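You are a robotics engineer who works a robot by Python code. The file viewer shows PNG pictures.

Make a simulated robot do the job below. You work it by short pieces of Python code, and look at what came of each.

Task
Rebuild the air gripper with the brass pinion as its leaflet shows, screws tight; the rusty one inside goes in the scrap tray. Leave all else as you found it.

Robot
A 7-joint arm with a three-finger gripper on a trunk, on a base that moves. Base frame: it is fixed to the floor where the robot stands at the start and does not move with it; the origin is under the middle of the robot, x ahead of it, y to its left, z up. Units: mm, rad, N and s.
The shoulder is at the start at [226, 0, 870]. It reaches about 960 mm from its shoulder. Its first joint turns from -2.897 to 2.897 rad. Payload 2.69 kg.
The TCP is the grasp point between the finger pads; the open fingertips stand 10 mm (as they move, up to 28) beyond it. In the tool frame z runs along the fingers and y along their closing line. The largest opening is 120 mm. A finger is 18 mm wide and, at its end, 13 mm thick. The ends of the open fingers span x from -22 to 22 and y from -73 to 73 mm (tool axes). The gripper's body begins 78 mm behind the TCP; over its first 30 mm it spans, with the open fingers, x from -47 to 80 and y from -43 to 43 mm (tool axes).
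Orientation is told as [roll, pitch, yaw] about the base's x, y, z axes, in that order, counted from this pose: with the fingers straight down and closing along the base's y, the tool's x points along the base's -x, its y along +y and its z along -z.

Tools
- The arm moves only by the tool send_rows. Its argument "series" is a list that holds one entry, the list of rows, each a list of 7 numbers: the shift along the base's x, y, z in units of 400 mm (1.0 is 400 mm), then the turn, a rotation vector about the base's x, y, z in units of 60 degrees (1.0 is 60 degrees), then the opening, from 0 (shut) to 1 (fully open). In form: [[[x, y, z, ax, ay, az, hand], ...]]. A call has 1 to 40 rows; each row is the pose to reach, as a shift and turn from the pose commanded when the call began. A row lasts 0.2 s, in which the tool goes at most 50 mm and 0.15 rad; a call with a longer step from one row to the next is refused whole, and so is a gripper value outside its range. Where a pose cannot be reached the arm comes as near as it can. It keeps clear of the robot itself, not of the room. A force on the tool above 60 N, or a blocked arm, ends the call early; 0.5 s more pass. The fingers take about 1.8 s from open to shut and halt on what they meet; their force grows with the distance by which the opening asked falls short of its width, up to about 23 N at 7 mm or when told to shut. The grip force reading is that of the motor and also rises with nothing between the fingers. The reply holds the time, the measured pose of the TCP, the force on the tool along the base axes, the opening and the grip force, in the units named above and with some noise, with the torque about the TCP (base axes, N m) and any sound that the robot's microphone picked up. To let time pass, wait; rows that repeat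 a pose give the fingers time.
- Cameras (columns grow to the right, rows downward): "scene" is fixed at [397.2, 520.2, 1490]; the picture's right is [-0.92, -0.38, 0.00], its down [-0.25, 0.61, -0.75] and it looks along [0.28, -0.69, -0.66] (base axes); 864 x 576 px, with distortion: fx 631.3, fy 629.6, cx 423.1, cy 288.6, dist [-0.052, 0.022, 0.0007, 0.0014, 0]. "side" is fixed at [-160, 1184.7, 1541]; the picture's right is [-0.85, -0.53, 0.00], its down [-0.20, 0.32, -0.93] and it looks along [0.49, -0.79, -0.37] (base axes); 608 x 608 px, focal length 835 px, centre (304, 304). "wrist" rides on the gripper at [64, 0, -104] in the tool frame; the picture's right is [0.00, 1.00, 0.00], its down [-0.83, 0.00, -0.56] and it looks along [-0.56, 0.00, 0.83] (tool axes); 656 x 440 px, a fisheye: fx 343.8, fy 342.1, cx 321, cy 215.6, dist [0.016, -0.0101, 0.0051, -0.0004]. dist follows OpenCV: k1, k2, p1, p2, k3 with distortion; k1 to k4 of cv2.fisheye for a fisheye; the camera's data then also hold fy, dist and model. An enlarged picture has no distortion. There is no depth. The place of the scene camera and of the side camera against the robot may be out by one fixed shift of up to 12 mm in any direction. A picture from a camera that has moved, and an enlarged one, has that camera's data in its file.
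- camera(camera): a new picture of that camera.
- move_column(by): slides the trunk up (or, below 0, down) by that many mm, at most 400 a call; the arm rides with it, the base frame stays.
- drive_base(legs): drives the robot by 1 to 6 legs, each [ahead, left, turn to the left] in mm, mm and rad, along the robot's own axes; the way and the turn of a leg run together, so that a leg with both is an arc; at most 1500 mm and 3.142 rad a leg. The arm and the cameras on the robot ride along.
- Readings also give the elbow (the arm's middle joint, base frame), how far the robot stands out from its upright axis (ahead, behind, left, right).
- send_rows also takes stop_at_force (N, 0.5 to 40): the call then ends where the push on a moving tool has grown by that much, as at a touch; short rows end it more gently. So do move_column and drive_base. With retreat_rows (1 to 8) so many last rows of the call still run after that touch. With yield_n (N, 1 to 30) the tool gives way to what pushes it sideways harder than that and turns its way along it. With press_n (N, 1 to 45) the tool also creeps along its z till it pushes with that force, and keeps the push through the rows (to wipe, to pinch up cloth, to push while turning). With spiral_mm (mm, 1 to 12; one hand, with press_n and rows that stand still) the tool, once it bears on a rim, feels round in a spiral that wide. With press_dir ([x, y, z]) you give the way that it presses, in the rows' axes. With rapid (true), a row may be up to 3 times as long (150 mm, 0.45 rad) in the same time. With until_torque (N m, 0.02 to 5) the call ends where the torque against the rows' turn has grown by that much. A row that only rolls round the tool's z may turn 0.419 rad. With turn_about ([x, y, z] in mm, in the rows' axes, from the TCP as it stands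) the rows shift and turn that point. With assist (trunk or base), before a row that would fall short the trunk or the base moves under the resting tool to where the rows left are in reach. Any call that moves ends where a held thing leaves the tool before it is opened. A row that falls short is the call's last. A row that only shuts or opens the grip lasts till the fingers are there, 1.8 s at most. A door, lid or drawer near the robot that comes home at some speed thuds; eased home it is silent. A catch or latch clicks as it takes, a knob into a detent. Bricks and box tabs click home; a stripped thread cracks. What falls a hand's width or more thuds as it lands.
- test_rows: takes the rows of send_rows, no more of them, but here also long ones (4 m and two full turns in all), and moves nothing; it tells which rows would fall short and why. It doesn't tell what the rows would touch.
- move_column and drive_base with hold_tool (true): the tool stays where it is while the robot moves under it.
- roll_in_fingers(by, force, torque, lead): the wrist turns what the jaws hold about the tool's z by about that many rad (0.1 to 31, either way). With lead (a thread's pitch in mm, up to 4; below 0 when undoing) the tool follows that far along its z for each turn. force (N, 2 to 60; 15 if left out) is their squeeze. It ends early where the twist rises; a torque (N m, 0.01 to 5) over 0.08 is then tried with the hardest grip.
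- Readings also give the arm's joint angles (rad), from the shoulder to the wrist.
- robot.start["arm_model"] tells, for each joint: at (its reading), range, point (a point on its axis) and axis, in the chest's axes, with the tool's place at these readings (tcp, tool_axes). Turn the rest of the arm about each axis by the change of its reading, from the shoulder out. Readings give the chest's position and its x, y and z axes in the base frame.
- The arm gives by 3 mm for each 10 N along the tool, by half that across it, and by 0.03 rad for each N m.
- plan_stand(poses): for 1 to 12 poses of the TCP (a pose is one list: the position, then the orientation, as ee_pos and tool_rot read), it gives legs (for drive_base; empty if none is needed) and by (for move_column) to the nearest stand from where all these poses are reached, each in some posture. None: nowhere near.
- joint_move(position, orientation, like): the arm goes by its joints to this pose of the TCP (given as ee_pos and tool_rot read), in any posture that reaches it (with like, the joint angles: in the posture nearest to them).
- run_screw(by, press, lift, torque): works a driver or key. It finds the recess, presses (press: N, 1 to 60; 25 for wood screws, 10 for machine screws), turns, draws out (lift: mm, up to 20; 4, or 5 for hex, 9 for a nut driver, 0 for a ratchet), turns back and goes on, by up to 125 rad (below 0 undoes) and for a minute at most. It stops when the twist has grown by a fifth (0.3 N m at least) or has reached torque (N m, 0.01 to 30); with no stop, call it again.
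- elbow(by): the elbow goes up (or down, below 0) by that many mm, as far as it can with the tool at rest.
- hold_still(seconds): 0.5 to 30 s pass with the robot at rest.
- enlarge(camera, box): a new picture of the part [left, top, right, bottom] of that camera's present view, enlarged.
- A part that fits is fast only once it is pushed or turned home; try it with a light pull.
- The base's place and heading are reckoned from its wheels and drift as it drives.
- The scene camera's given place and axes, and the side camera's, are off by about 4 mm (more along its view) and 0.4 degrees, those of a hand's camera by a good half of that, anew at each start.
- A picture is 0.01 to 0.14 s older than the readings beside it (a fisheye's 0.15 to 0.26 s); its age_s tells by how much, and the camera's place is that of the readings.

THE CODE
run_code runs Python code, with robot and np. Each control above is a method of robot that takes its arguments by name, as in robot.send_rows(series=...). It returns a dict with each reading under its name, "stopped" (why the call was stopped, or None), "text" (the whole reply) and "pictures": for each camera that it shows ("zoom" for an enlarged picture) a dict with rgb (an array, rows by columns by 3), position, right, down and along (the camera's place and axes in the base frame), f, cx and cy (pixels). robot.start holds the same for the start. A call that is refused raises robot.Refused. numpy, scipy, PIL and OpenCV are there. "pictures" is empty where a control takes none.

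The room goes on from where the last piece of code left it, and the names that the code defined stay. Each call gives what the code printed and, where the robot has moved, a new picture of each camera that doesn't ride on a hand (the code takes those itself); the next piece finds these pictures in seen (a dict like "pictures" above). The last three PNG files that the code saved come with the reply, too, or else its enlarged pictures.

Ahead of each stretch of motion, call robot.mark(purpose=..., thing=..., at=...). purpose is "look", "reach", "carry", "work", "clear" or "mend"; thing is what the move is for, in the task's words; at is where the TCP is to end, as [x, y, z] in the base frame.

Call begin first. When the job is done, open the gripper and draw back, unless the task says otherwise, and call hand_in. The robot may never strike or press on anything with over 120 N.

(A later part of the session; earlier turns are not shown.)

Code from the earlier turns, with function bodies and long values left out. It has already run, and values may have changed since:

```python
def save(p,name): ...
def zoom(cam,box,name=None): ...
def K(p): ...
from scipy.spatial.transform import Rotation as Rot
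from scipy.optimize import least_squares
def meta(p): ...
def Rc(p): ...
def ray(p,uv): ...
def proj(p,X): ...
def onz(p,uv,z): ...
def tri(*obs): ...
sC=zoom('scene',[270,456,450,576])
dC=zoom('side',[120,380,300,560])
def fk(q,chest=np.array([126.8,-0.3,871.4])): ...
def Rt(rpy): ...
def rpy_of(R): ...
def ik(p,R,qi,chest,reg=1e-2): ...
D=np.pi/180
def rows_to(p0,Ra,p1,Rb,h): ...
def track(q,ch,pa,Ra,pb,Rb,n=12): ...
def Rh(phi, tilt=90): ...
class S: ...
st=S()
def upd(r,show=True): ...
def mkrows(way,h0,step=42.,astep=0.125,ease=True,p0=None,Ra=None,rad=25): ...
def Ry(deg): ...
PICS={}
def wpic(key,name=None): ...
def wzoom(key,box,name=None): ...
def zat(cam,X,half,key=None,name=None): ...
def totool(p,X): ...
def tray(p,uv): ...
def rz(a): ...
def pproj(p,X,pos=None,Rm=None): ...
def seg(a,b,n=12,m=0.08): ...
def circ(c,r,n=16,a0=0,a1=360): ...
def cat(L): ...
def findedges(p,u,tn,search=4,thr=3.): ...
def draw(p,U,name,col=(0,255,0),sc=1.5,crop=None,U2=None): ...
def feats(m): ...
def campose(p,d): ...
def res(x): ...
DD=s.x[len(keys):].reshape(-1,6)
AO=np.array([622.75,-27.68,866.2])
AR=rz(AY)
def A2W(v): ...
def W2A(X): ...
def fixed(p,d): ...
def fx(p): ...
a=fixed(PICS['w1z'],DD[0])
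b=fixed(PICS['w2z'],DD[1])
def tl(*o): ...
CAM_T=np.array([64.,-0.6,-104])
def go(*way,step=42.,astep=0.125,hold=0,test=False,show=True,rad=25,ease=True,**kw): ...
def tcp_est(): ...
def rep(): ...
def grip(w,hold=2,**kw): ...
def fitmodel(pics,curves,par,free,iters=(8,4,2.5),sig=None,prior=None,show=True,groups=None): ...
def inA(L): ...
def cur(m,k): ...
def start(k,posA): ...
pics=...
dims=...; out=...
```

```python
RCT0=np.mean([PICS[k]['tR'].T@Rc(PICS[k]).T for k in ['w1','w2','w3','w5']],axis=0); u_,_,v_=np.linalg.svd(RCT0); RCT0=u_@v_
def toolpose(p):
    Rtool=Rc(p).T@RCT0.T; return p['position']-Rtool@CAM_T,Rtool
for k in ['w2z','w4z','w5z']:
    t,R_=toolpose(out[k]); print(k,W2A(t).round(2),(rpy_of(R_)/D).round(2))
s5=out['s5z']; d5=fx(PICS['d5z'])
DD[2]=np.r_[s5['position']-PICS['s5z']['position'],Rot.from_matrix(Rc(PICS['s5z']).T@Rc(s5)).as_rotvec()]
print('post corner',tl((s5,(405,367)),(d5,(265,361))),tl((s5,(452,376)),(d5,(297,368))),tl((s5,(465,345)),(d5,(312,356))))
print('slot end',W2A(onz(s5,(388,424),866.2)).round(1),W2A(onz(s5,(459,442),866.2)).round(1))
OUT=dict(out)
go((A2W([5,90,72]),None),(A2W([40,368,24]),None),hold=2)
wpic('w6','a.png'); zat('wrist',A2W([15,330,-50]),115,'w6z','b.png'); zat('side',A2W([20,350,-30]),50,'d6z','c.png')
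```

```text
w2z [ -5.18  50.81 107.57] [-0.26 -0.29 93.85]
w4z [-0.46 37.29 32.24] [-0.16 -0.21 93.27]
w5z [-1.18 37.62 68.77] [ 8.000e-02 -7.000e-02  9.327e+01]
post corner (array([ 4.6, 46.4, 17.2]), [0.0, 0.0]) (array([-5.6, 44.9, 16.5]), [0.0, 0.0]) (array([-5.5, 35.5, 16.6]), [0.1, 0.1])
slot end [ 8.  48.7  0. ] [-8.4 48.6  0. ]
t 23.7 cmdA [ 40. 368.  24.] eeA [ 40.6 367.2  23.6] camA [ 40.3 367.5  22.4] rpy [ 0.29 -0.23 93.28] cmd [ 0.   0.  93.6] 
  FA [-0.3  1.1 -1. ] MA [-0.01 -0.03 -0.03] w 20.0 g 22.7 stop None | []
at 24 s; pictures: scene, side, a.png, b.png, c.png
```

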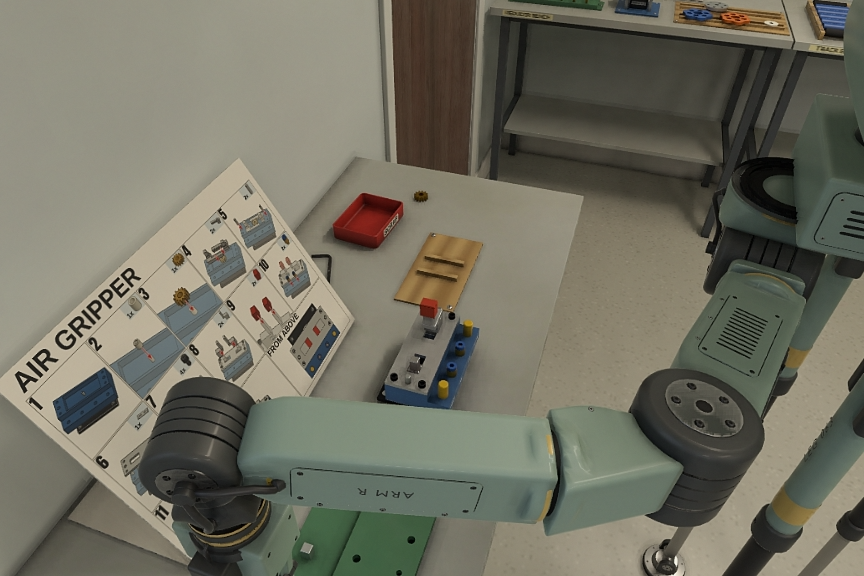

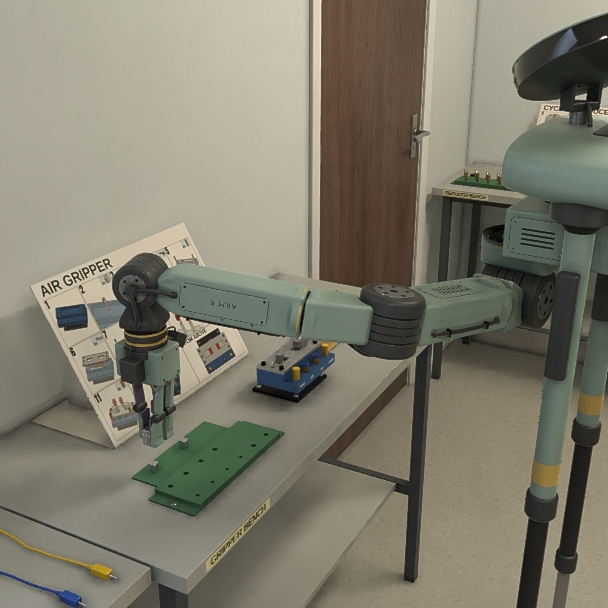

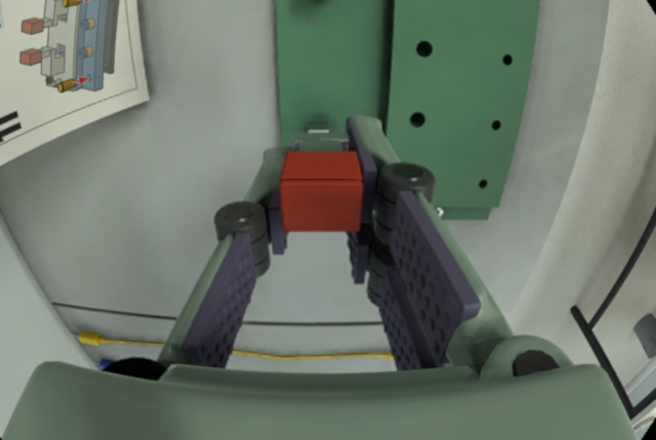

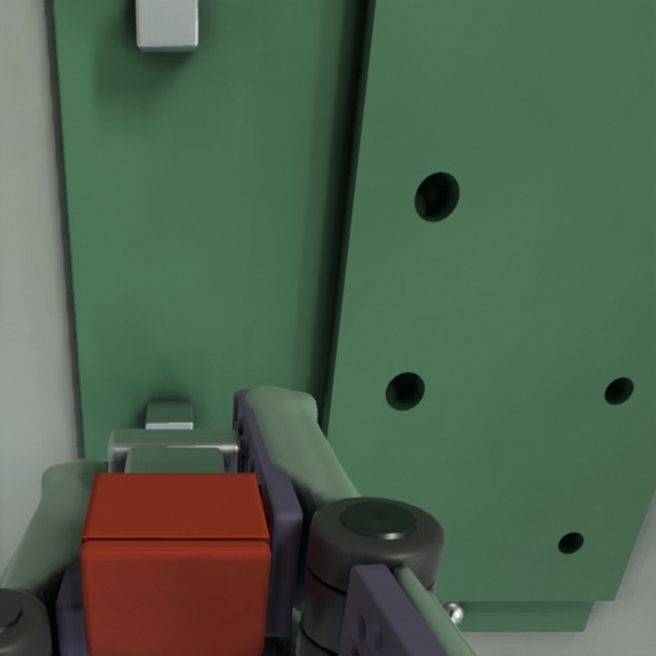

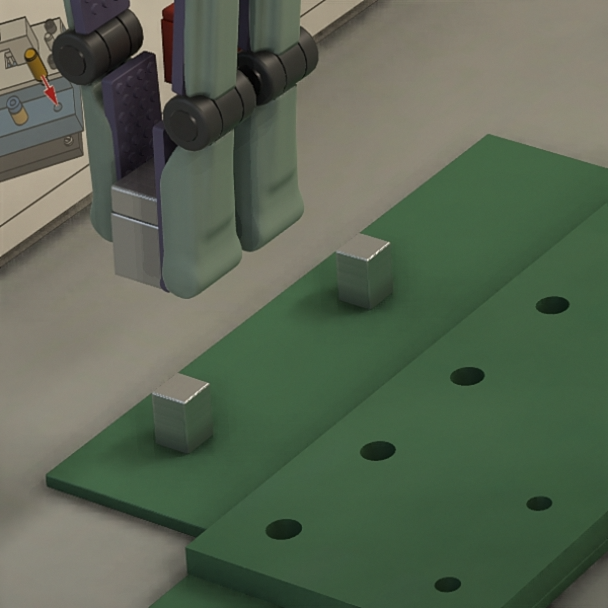

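```python
hd=dict(u1=-64.,u2=-14.,v0=280.,zh=-54.,rs=3.2,rl=4.2,pu=40.,pv=290.,pz=-46.,ph=5.2,eu=2.,ev=416.,mu=61.,mz=-62.)
def sq(c,hu,hv=None,n=4,sides='udlr'):
    hv=hu if hv is None else hv; c=np.array(c,float); L=[]
    if 'd' in sides: L.append(seg(c+[-hu,-hv,0],c+[hu,-hv,0],n,.2))
    if 'u' in sides: L.append(seg(c+[-hu,hv,0],c+[hu,hv,0],n,.2))
    if 'l' in sides: L.append(seg(c+[hu,-hv,0],c+[hu,hv,0],n,.2))
    if 'r' in sides: L.append(seg(c+[-hu,-hv,0],c+[-hu,hv,0],n,.2))
    return L
def hcur(m,k):
    small=lambda i:circ([m['u1'],m['v0']+40*i,m['zh']],m['rs'] if i>=0 else m['rl'],12); large=lambda i:circ([m['u2'],m['v0']+40*i,m['zh']],m['rl'],12)
    post=lambda i,s_='udlr':sq([m['pu'],m['pv']+80*i,m['pz']],m['ph'],sides=s_)
    if k=='w6z': L=[small(2),small(3),large(1),large(2)]+post(0,'ulr')+post(1,'d')
    elif k=='w2g': L=[small(i) for i in range(-1,4)]+[large(i) for i in range(4)]+post(0)+post(1)
    elif k=='sC': L=[small(i) for i in (-2,-1,0)]+[large(0)]+post(0,'dl')
    elif k=='d6z': L=[small(2),small(3)]+[large(i) for i in range(4)]+post(0,'dl')+post(1,'dl')
    elif k=='dC': L=[small(i) for i in range(-2,4)]+[large(i) for i in range(4)]
    return inA(L)
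def cmdpic(k):
    p=dict(PICS[k]); p['position']=st.cp+p['tR']@CAM_T; return p
pics={'w6z':cmdpic('w6z'),'w2g':fixed(PICS['w2g'],DD[1]),'sC':fx(sC),'d6z':fx(PICS['d6z']),'dC':fx(dC)}
hd,out=fitmodel(pics,hcur,hd,['u2','rs','rl','pu','pv','pz','ph'],iters=(10,6,3,2),groups={'w6z':0,'w2g':1,'sC':2,'d6z':3,'dC':3},sig=[2,2,2,.002,.002,.002])
t,R_=toolpose(out['w6z']); print(W2A(t).round(2),(rpy_of(R_)/D).round(2)); OUT.update(out)
draw(out['w6z'],out['w6z']['U'],'a.png'); draw(out['d6z'],out['d6z']['U'],'b.png')
```

```text
w6z n 60 / 64 med px 0.12 corr [-7.4090e-01 -4.7150e-01 -1.6249e+00 -1.0000e-04 -0.0000e+00  1.5000e-03]
w2g n 140 / 140 med px 0.16 corr [ 4.961e-01 -3.476e-01 -4.542e-01 -2.000e-03  9.000e-04 -4.000e-04]
sC n 56 / 56 med px 0.23 corr [ 4.059e-01  3.656e-01  5.160e-02 -2.000e-04  1.300e-03  9.000e-04]
d6z n 87 / 88 med px 0.15 corr [-1.4467e+00 -2.2108e+00  1.5206e+00  2.0000e-04 -2.9000e-03 -3.3000e-03]
dC n 120 / 120 med px 0.17 corr [-1.4467e+00 -2.2108e+00  1.5206e+00  2.0000e-04 -2.9000e-03 -3.3000e-03]
{'u2': -14.017, 'rs': 3.167, 'rl': 4.494, 'pu': 40.903, 'pv': 289.927, 'pz': -46.334, 'ph': 5.428}
[ 39.59 367.27  22.19] [ 1.500e-01 -6.000e-02  9.318e+01]
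at 24 s; pictures: a.png, b.png
```

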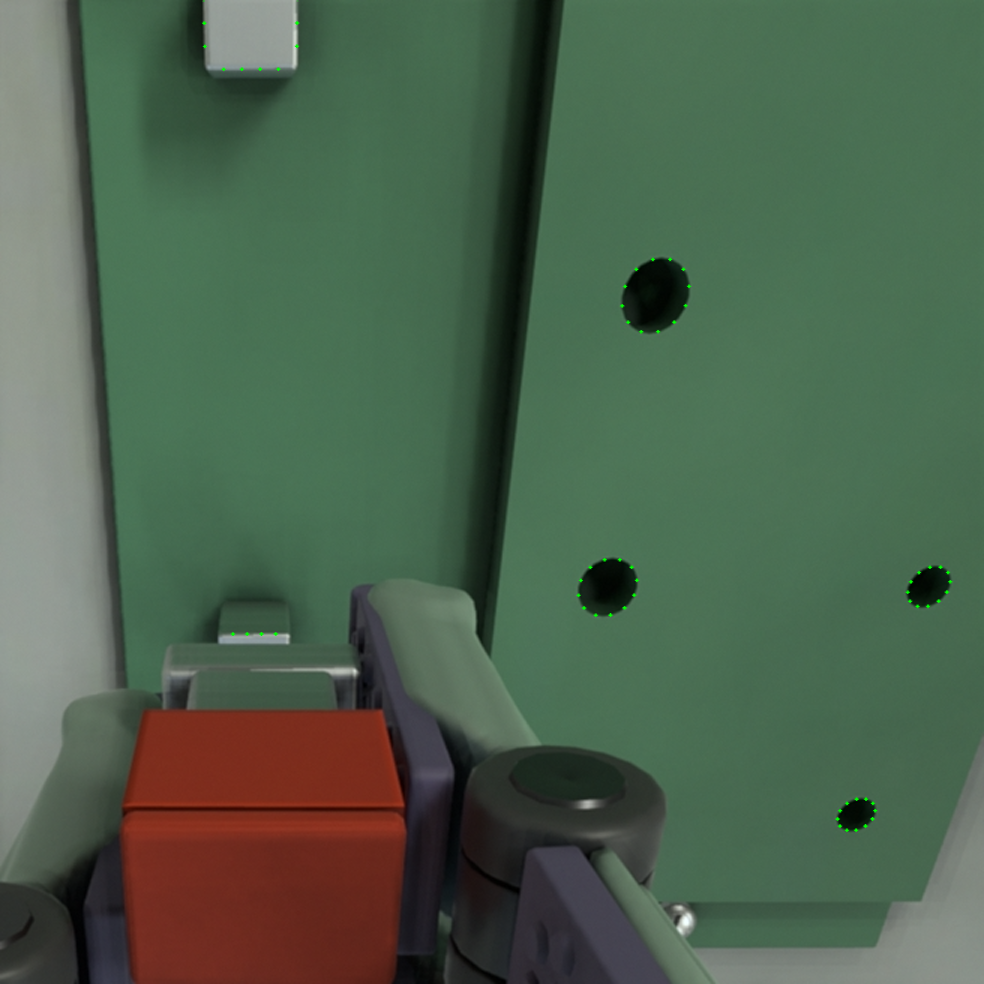

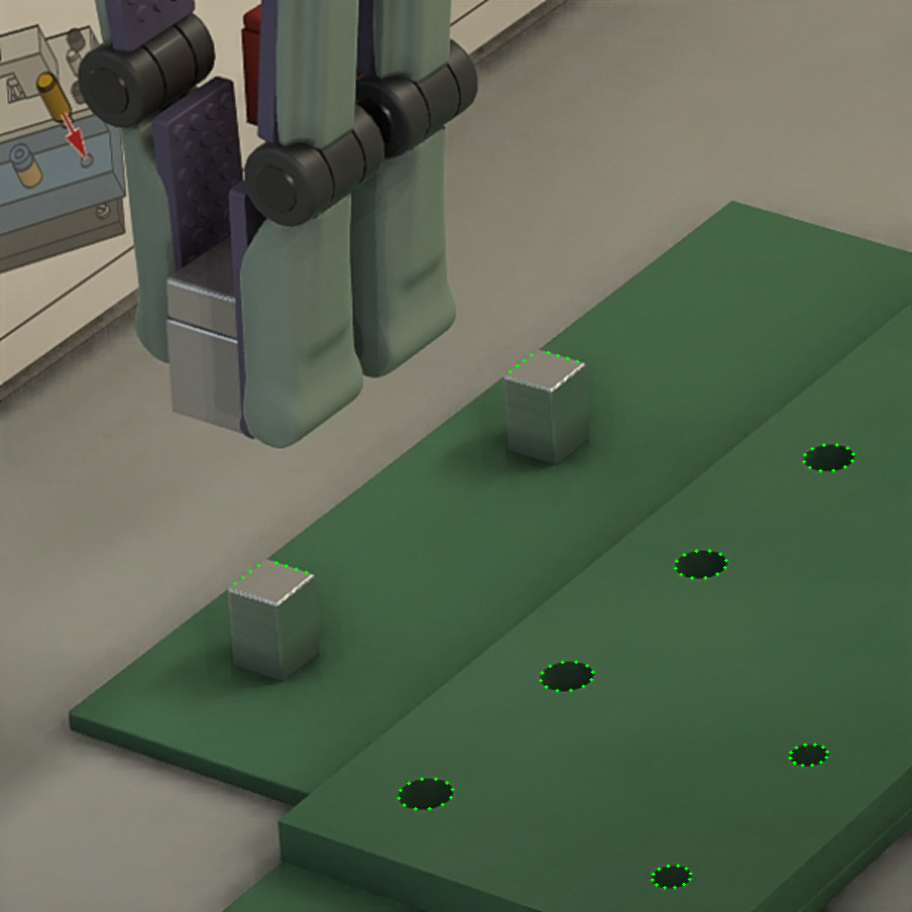

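```python
def send(rows,show=True,**kw):
    assert len(rows)<=40,len(rows)
    r=robot.send_rows(series=[rows],**kw); st.h=rows[-1][6]*120; upd(r,False)
    if r['stopped'] or 'press_n' in kw or 'yield_n' in kw:
        st.cp=tcp_est(); st.cR=st.R.copy()
    else:
        st.cp=st.cp+np.array(rows[-1][:3])*400; st.cR=Rot.from_rotvec(np.array(rows[-1][3:6])*np.pi/3).as_matrix()@st.cR
    if show: rep()
    return r
def rel(*segs,hold=2,rot=None,**kw):
    """segs: (offset in A axes from the start, step mm[, opening]); rot (rotvec deg, A axes) is made over the first segment"""
    rows=[];prev=np.zeros(3);h=st.h; rv=np.zeros(3) if rot is None else AR@np.array(rot,float)/60
    for j,s_ in enumerate(segs):
        d=np.array(s_[0],float); n=max(1,int(np.ceil(np.linalg.norm(d-prev)/s_[1]-1e-6))); h1=s_[2] if len(s_)>2 else h
        if j==0: n=max(n,int(np.ceil(np.linalg.norm(rv)*60/7)))
        for i in range(1,n+1):
            rows.append([float(v) for v in np.r_[AR@(prev+(d-prev)*i/n)/400,rv*(i/n if j==0 else 1),(h+(h1-h)*i/n)/120]])
        prev=d;h=h1
    return send(rows+[rows[-1]]*hold,**kw)
rel(([0.85,-0.37,-30],15),([0.85,-0.37,-34],4),hold=0)
rel(([0,0,-7],1.5),([0,0,-16],3),([0,0,-20],1.3),stop_at_force=5)
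zat('side',A2W([30,360,-35]),50,'d7z','c.png'); zat('wrist',A2W([15,340,-50]),130,'w7z','b.png')
```

```text
t 24.9 cmdA [ 40.9 367.6 -10. ] eeA [ 42.  365.7  -9.7] camA [ 42.4 366.7 -10.6] rpy [ 0.23 -0.23 93.28] cmd [ 0.   0.  93.6] 
  FA [ 0.7 -0.5  0.2] MA [-0.02 -0.01 -0.01] w 20.0 g 22.5 stop None | []
t 26.8 cmdA [ 42.2 366.5 -14.1] eeA [ 42.1 367.3 -13.6] camA [ 42.4 365.8 -14.6] rpy [ 0.23 -0.23 93.28] cmd [ 0.23 -0.23 93.28] 
  FA [-0.8 -0.   0.1] MA [ 0.03  0.02 -0.02] w 20.0 g 23.1 stop stopped in row 7: the force on the tool changed by as much as was asked; the commanded pose now lies on the row's line, as far along as the tool got | ["stopped in row 7: the force on the tool changed by as much as was asked; the commanded pose now lies on the row's line, as far along as the tool got"]
at 27 s; pictures: scene, side, c.png, b.png
```

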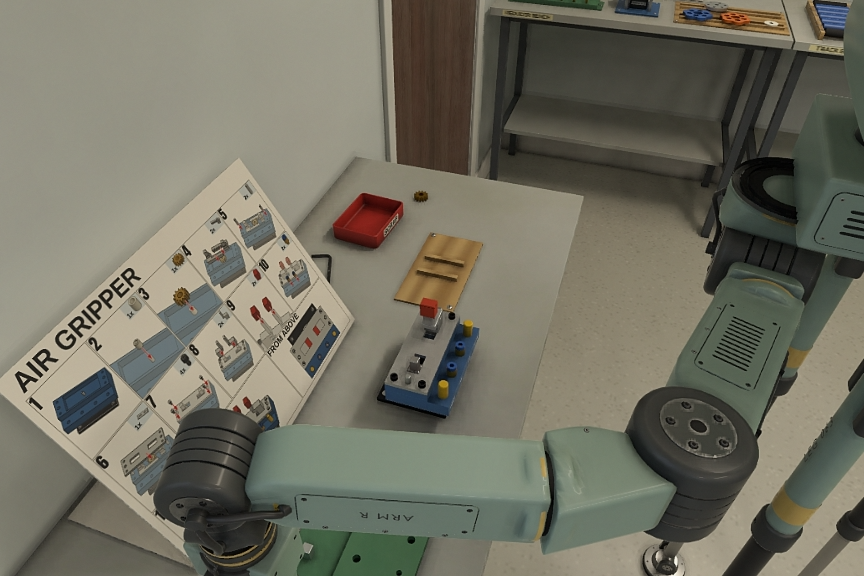

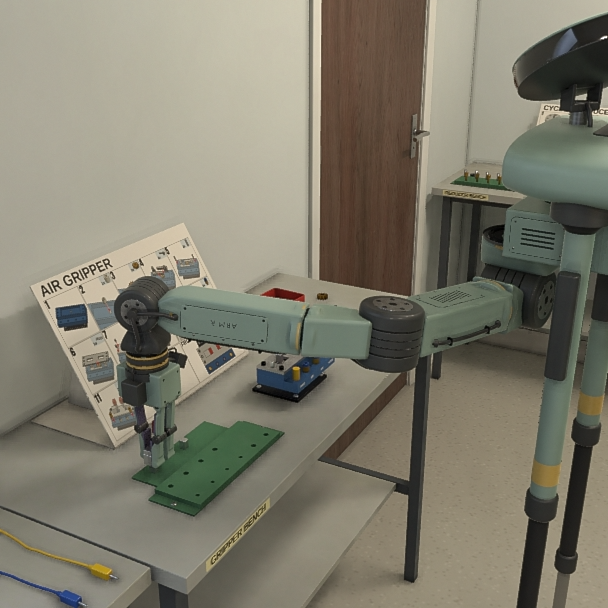

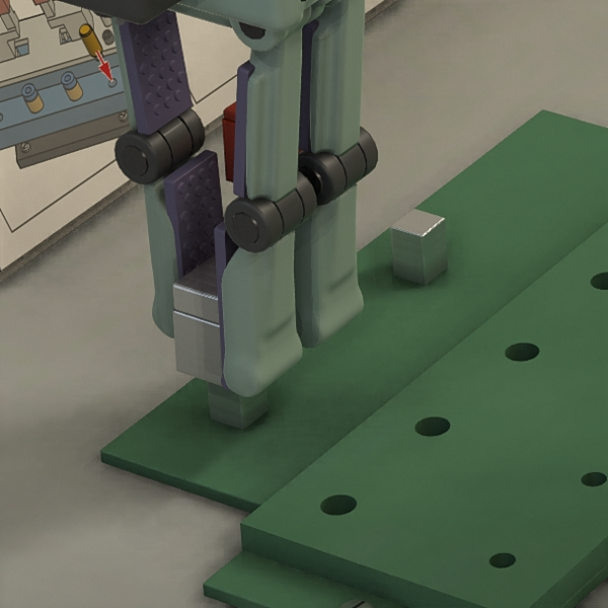

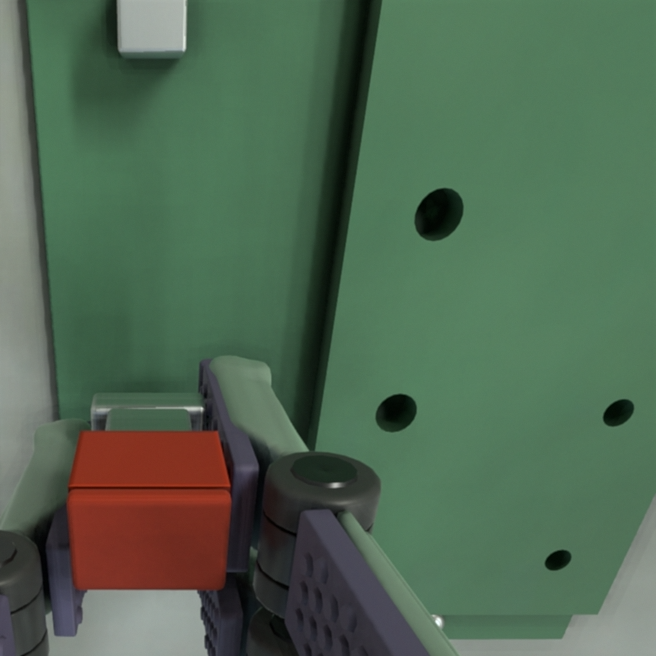

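```python
def hcur2(m,k):
    if k.startswith('w'): return hcur(m,'w6z')[0][:60],hcur(m,'w6z')[1][:60]
    small=lambda i:circ([m['u1'],m['v0']+40*i,m['zh']],m['rs'],12); large=lambda i:circ([m['u2'],m['v0']+40*i,m['zh']],m['rl'],12)
    return inA([small(2),small(3),large(1),large(2),large(3)]+sq([m['pu'],m['pv'],m['pz']],m['ph'],sides='dl'))
def corr_like(p,ref,raw):
    q=dict(p); q['position']=ref['position'].copy(); q['right'],q['down'],q['along']=Rc(ref); return q
pics={'w7z':cmdpic('w7z')}
_,out=fitmodel(pics,hcur2,hd,[],iters=(14,8,3,2),sig=[2,2,2,.002,.002,.002])
t,R_=toolpose(out['w7z']); print(W2A(t).round(2),(rpy_of(R_)/D).round(2)); OUT.update(out)
d8=corr_like(zat('side',A2W([40,370,-40]),22,'d8z'),OUT['d6z'],None)
def box(c,h,n=6):
    c=np.array(c,float);P=[]
    for i in range(3):
        for s1 in(-1,1):
            for s2 in(-1,1):
                a_=np.zeros(3);a_[(i+1)%3]=s1*h[(i+1)%3];a_[(i+2)%3]=s2*h[(i+2)%3];e=np.zeros(3);e[i]=h[i]
                P.append(seg(c+a_-e,c+a_+e,n,0))
    return P
tA=W2A(t)
draw(d8,pproj(d8,inA(box([40.9,369.9,-54.3],[5.45,5.45,8]))[0]),'a.png',U2=pproj(d8,inA(box(tA+[0.46,3.0,-31.3+13.5],[10,10,13.5],8))[0]))
s4=fx(PICS['s4z']); draw(s4,pproj(s4,inA(box([0,40.3,14.5],[10,10,13.5],8))[0]),'b.png',crop=(250,200,600,520),sc=3)
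s5=fx(PICS['s5z']); draw(s5,pproj(s5,inA(box([0,40.3,9],[5.45,5.45,8],6))[0]),'c.png',crop=(300,200,560,480),sc=3,U2=pproj(s5,inA(box([-0.7,40.6,14.5+36.5],[10,10,13.5],8))[0]))
```

```text
w7z n 56 / 60 med px 0.11 corr [-1.1775e+00  4.4370e-01 -7.5950e-01 -1.0000e-03  2.0000e-04  3.1000e-03]
[ 41.37 366.95 -14.94] [ 0.15 -0.18 93.17]
at 27 s; pictures: a.png, b.png, c.png
```

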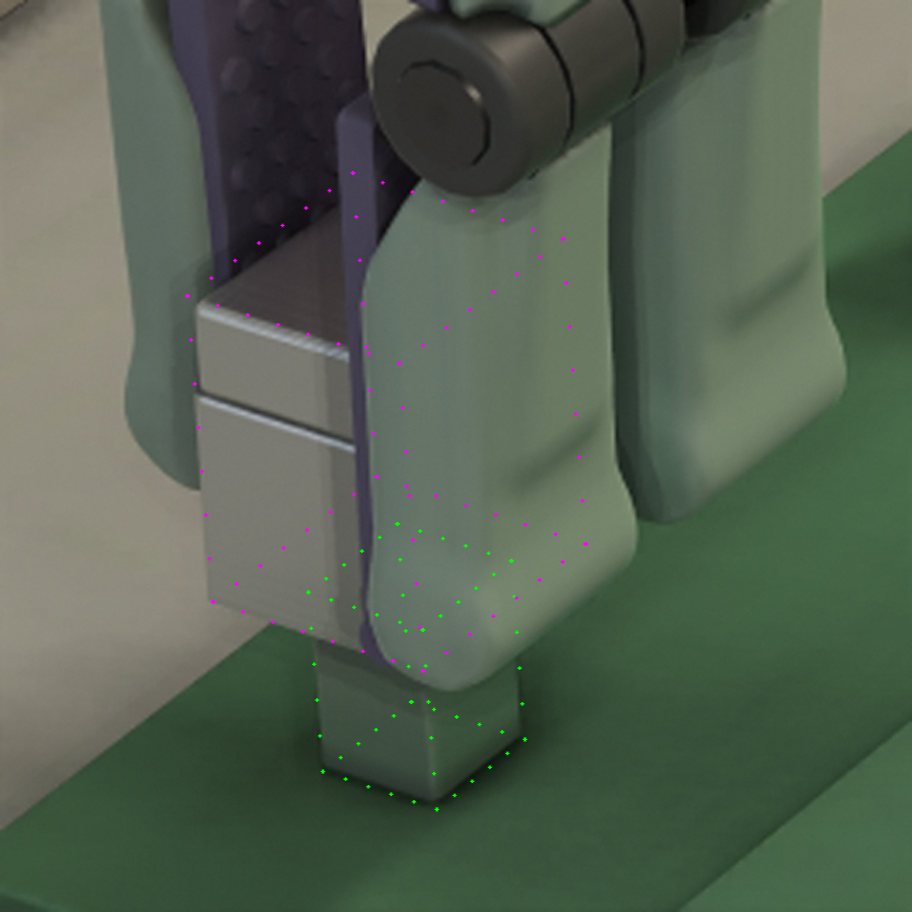

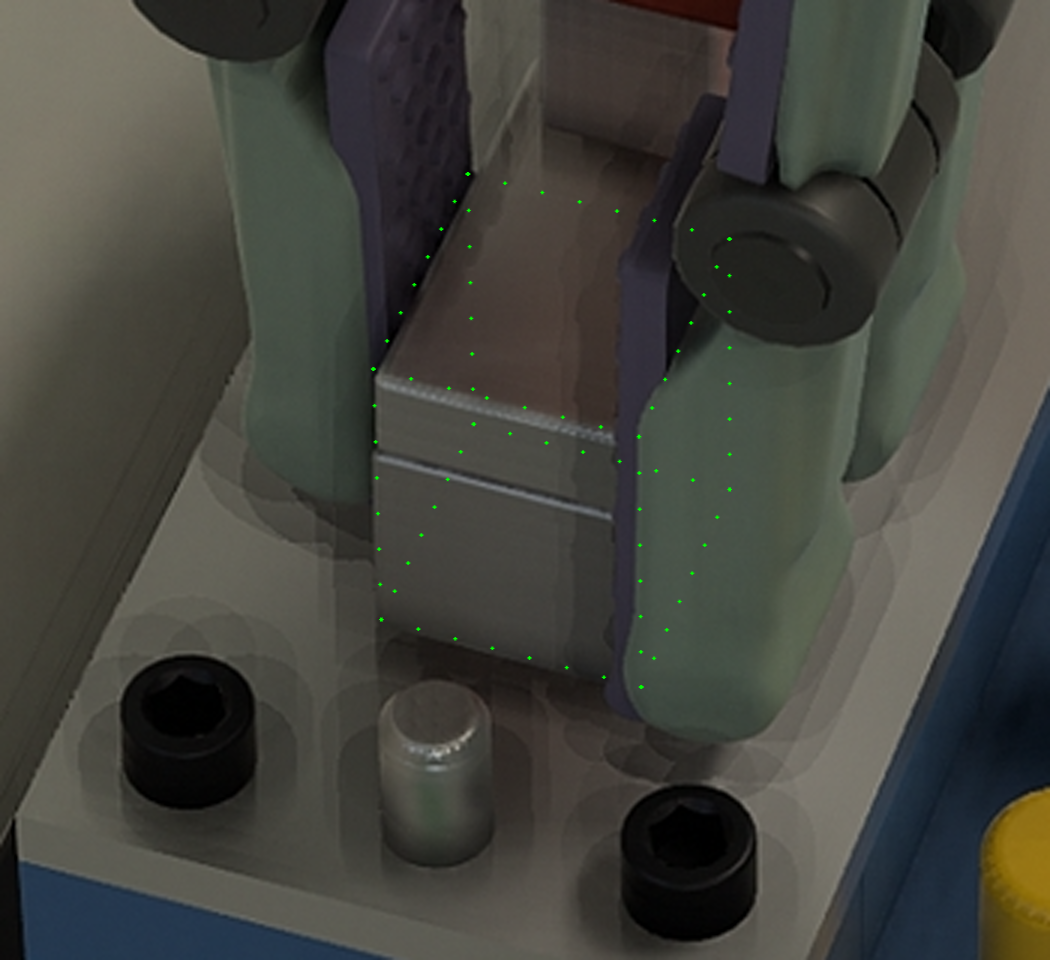

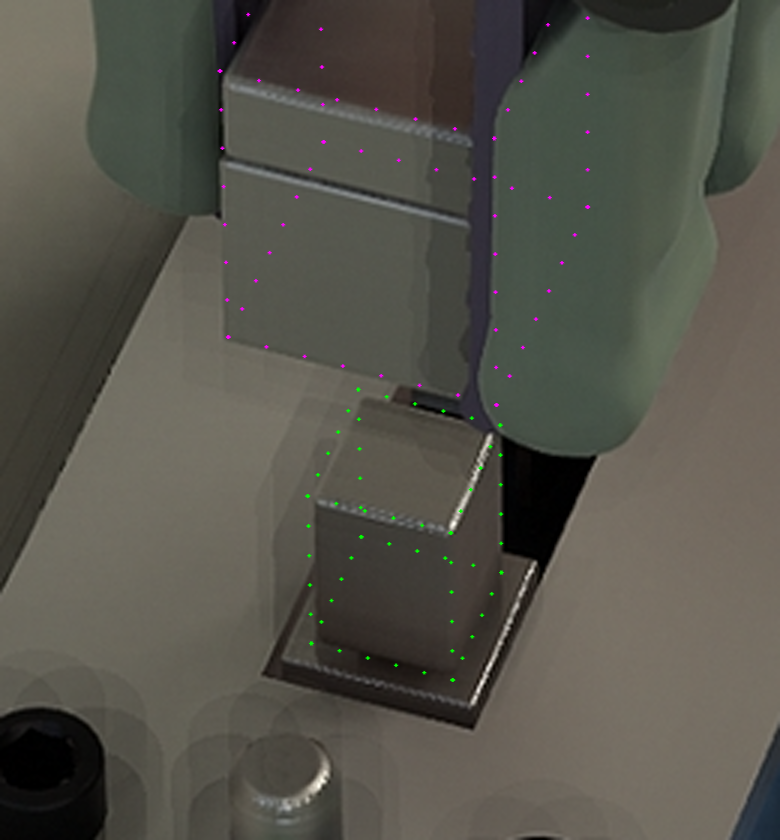

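```python
rel(([-0.85,0,0.3],1),([-0.85,0,-4],1.2),([-0.85,0,-13],3),([-0.85,0,-18],1.2),stop_at_force=5)
def holderpose(key,curf=None):
    zat('wrist',A2W([15,340,-50]),130,key,'b.png')
    _,out=fitmodel({key:cmdpic(key)},curf or hcur2,hd,[],iters=(14,8,3,2),sig=[2,2,2,.002,.002,.002])
    t,R_=toolpose(out[key]); print('TRUE',W2A(t).round(2),(rpy_of(R_)/D).round(2)); OUT.update(out); return t,R_
holderpose('w8z'); zat('side',A2W([40,370,-40]),30,'d9z','c.png')
```

```text
t 29.9 cmdA [ 41.4 366.5 -32.1] eeA [ 40.  366.8 -29.6] camA [ 40.5 367.5 -30.6] rpy [ 0.23 -0.23 93.28] cmd [ 0.23 -0.23 93.28] 
  FA [ 0.1 -0.1  4.1] MA [-0.04  0.02 -0.04] w 20.0 g 22.7 stop None | []
w8z n 51 / 60 med px 0.14 corr [-1.3529e+00  7.7440e-01  1.2818e+00 -2.2000e-03  2.0000e-04  1.2000e-03]
TRUE [ 40.36 367.25 -30.92] [ 0.14 -0.15 93.19]
at 30 s; pictures: scene, side, b.png, c.png
```

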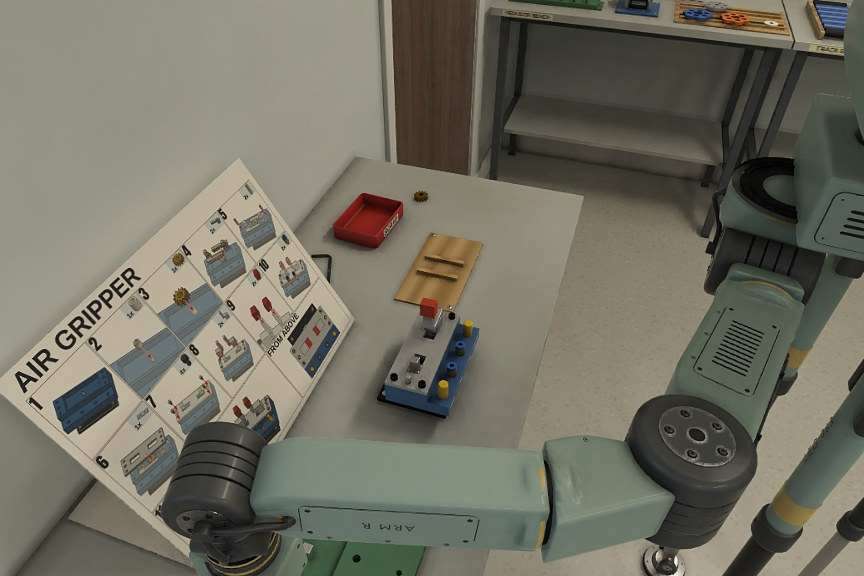

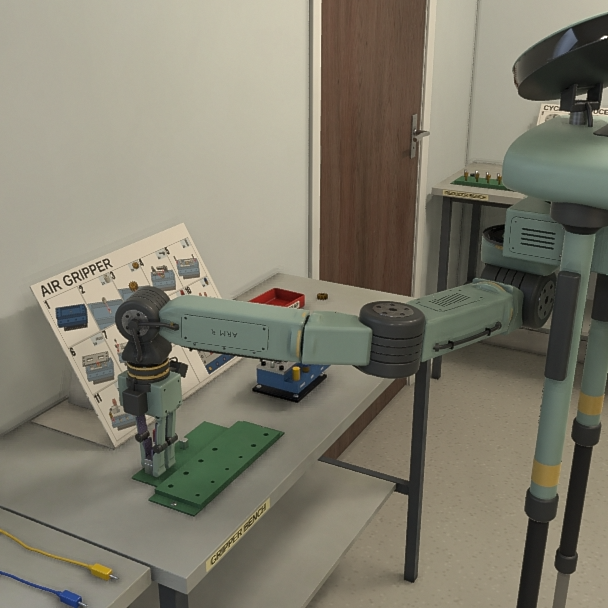

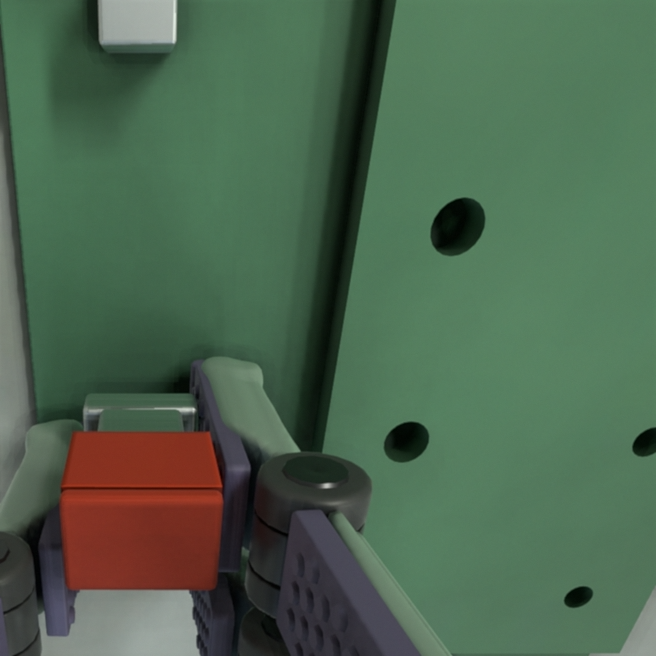

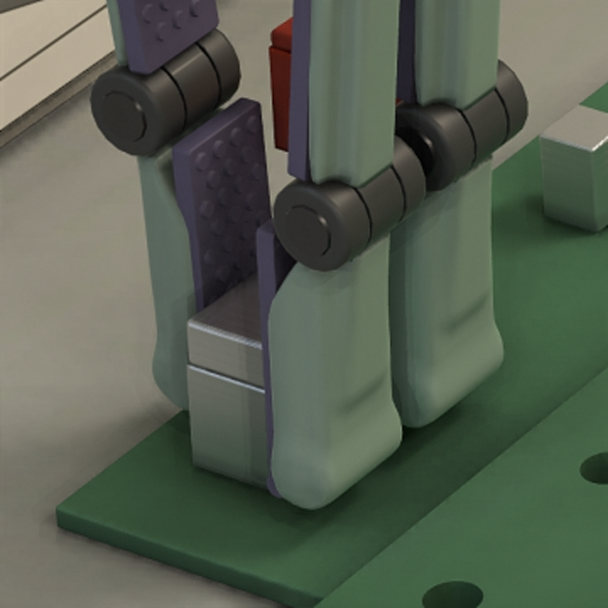

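```python
def settrue(t,R_=None):
    st.cp=np.array(t,float)
    if R_ is not None: st.cR=R_
t,R_=toolpose(OUT['w8z']); settrue(t+[0,0,-1.2],R_)
JL=W2A(t)
robot.mark(purpose='clear',thing='left jaw',at=list(A2W([40,367,45])))
grip(38,hold=0)
robot.mark(purpose='reach',thing='right jaw of the air gripper',at=list(A2W([0,-38.5,33])))
go((A2W([40.4,367,50]),None,40),(A2W([0,60,80]),Ry(93.6)),(A2W([0,-38.5,62]),None),(A2W([0,-38.5,33]),None,36),hold=2)
wpic('w9','a.png'); zat('wrist',A2W([-5,-50,5]),125,'w9z','b.png'); zat('scene',A2W([0,-20,20]),60,'s9z','c.png')
```

```text
t 31.1 cmdA [ 40.4 367.2 -32.1] eeA [ 40.  366.8 -29.6] camA [ 40.5 367.3 -30.8] rpy [ 0.29 -0.11 93.28] cmd [ 0.14 -0.15 93.19] 
  FA [ 0.   0.2 -0.1] MA [-0.03 -0.01  0.02] w 38.5 g 0.0 stop None | []
t 34.6 cmdA [ -0.  -38.5  33. ] eeA [  0.  -38.8  33.8] camA [  1.2 -39.7  32.3] rpy [-0.11  0.11 93.97] cmd [ 0.  -0.  93.6] 
  FA [-0.2  0.3  2.5] MA [-0.06  0.1   0.01] w 35.5 g 0.1 stop None | []
at 35 s; pictures: scene, side, a.png, b.png, c.png
```

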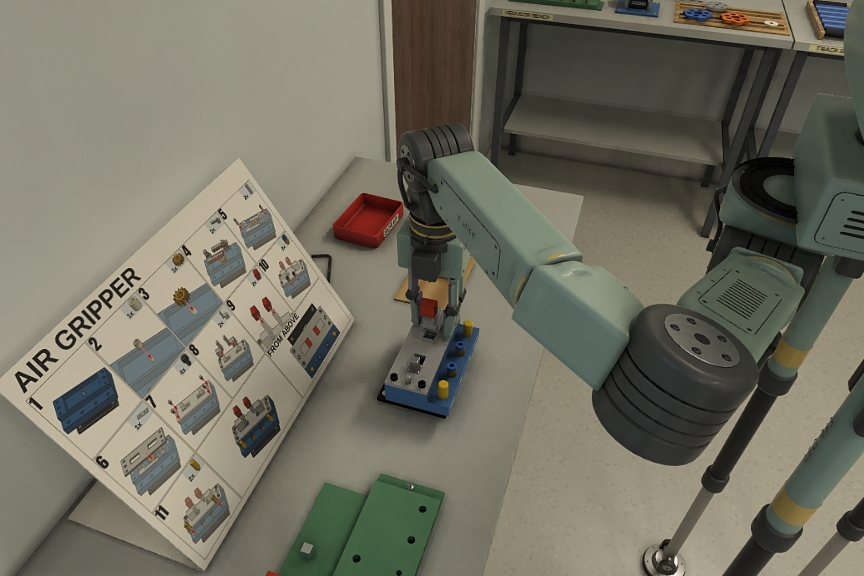

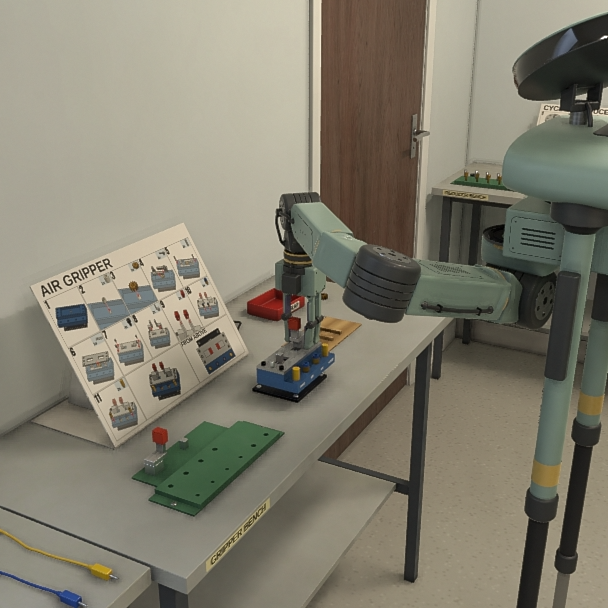

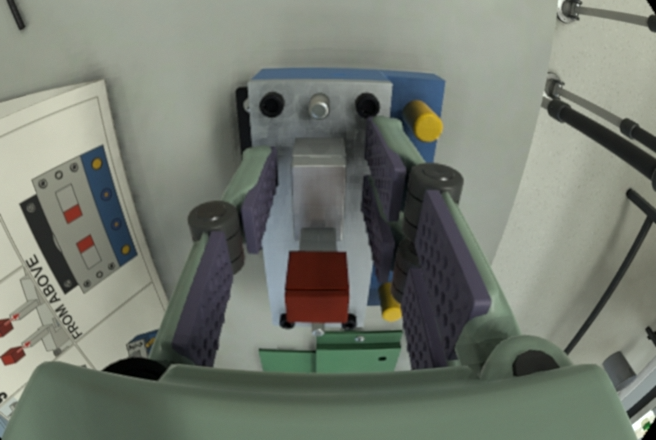

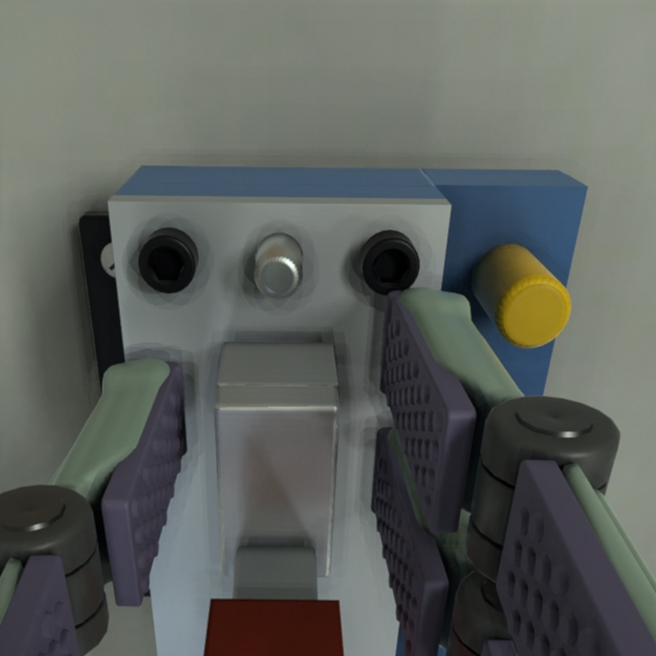

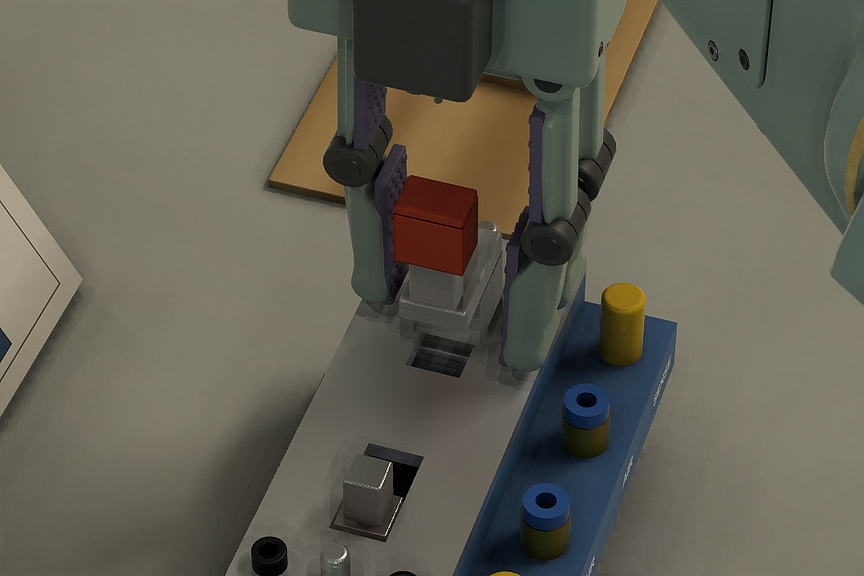

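```python
def acur(m,k):
    return inA([seg([29,-75,0],[29,-52,0],10),seg([-29,-75,0],[-29,-60,0],8),seg([-29,-75,0],[29,-75,0],16),circ([19,-66,6],5,8,0,180),circ([-19,-66,6],5,5,0,110),circ([-45,-58,5],m['yr'],8,30,200)])
def pose_from(key,curf,par,free=(),iters=(12,6,3,2),sig=[2,2,2,.002,.002,.002],name=None):
    m,out=fitmodel({key:cmdpic(key)},curf,par,list(free),iters=iters,sig=sig)
    t,R_=toolpose(out[key]); print('TRUE',W2A(t).round(2),(rpy_of(R_)/D).round(2)); OUT.update(out)
    if name: draw(out[key],out[key]['U'],name)
    return t,R_
t,R_=pose_from('w9z',acur,dict(yr=6.2),['yr'],name='a.png')
dA_=W2A(t)
rel(([-0.4-dA_[0],1.5,2],3,30),hold=0,rot=[0,0,93.3-rpy_of(R_)[2]/D])
grip(0)
zat('wrist',A2W([-5,-50,5]),125,'w10z','b.png')
t,R_=pose_from('w10z',acur,dict(yr=6.2),['yr'],name='b.png')
```

```text
w9z n 47 / 55 med px 0.22 corr [-1.0947e+00  8.8920e-01 -2.6410e-01 -1.0000e-04 -4.0000e-04 -2.0000e-04]
{'yr': 6.162}
TRUE [ -1.02 -37.56  32.73] [-7.000e-02  1.200e-01  9.388e+01]
t 35.4 cmdA [  0.6 -37.   35. ] eeA [  0.6 -37.7  34.1] camA [ -0.2 -38.5  33.6] rpy [-6.000e-02  2.900e-01  9.333e+01] cmd [-0.   -0.   93.02] 
  FA [0.3 0.4 0. ] MA [ 0.01 -0.03  0.03] w 29.4 g 0.1 stop None | []
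t 36.6 cmdA [  0.6 -37.   35. ] eeA [  0.6 -37.7  34.2] camA [ -0.2 -38.6  33.6] rpy [-6.000e-02  2.900e-01  9.333e+01] cmd [-0.   -0.   93.02] 
  FA [ 0.1 -0.1 -0.1] MA [ 0.    0.01 -0.02] w 19.9 g 22.9 stop None | []
w10z n 49 / 55 med px 0.5 corr [-1.3081e+00  1.3400e-01 -1.1705e+00  5.0000e-04 -7.0000e-04 -5.4000e-03]
{'yr': 6.127}
TRUE [ -1.05 -36.65  33.91] [-7.000e-02  2.100e-01  9.369e+01]
at 37 s; pictures: scene, side, a.png, b.png
```

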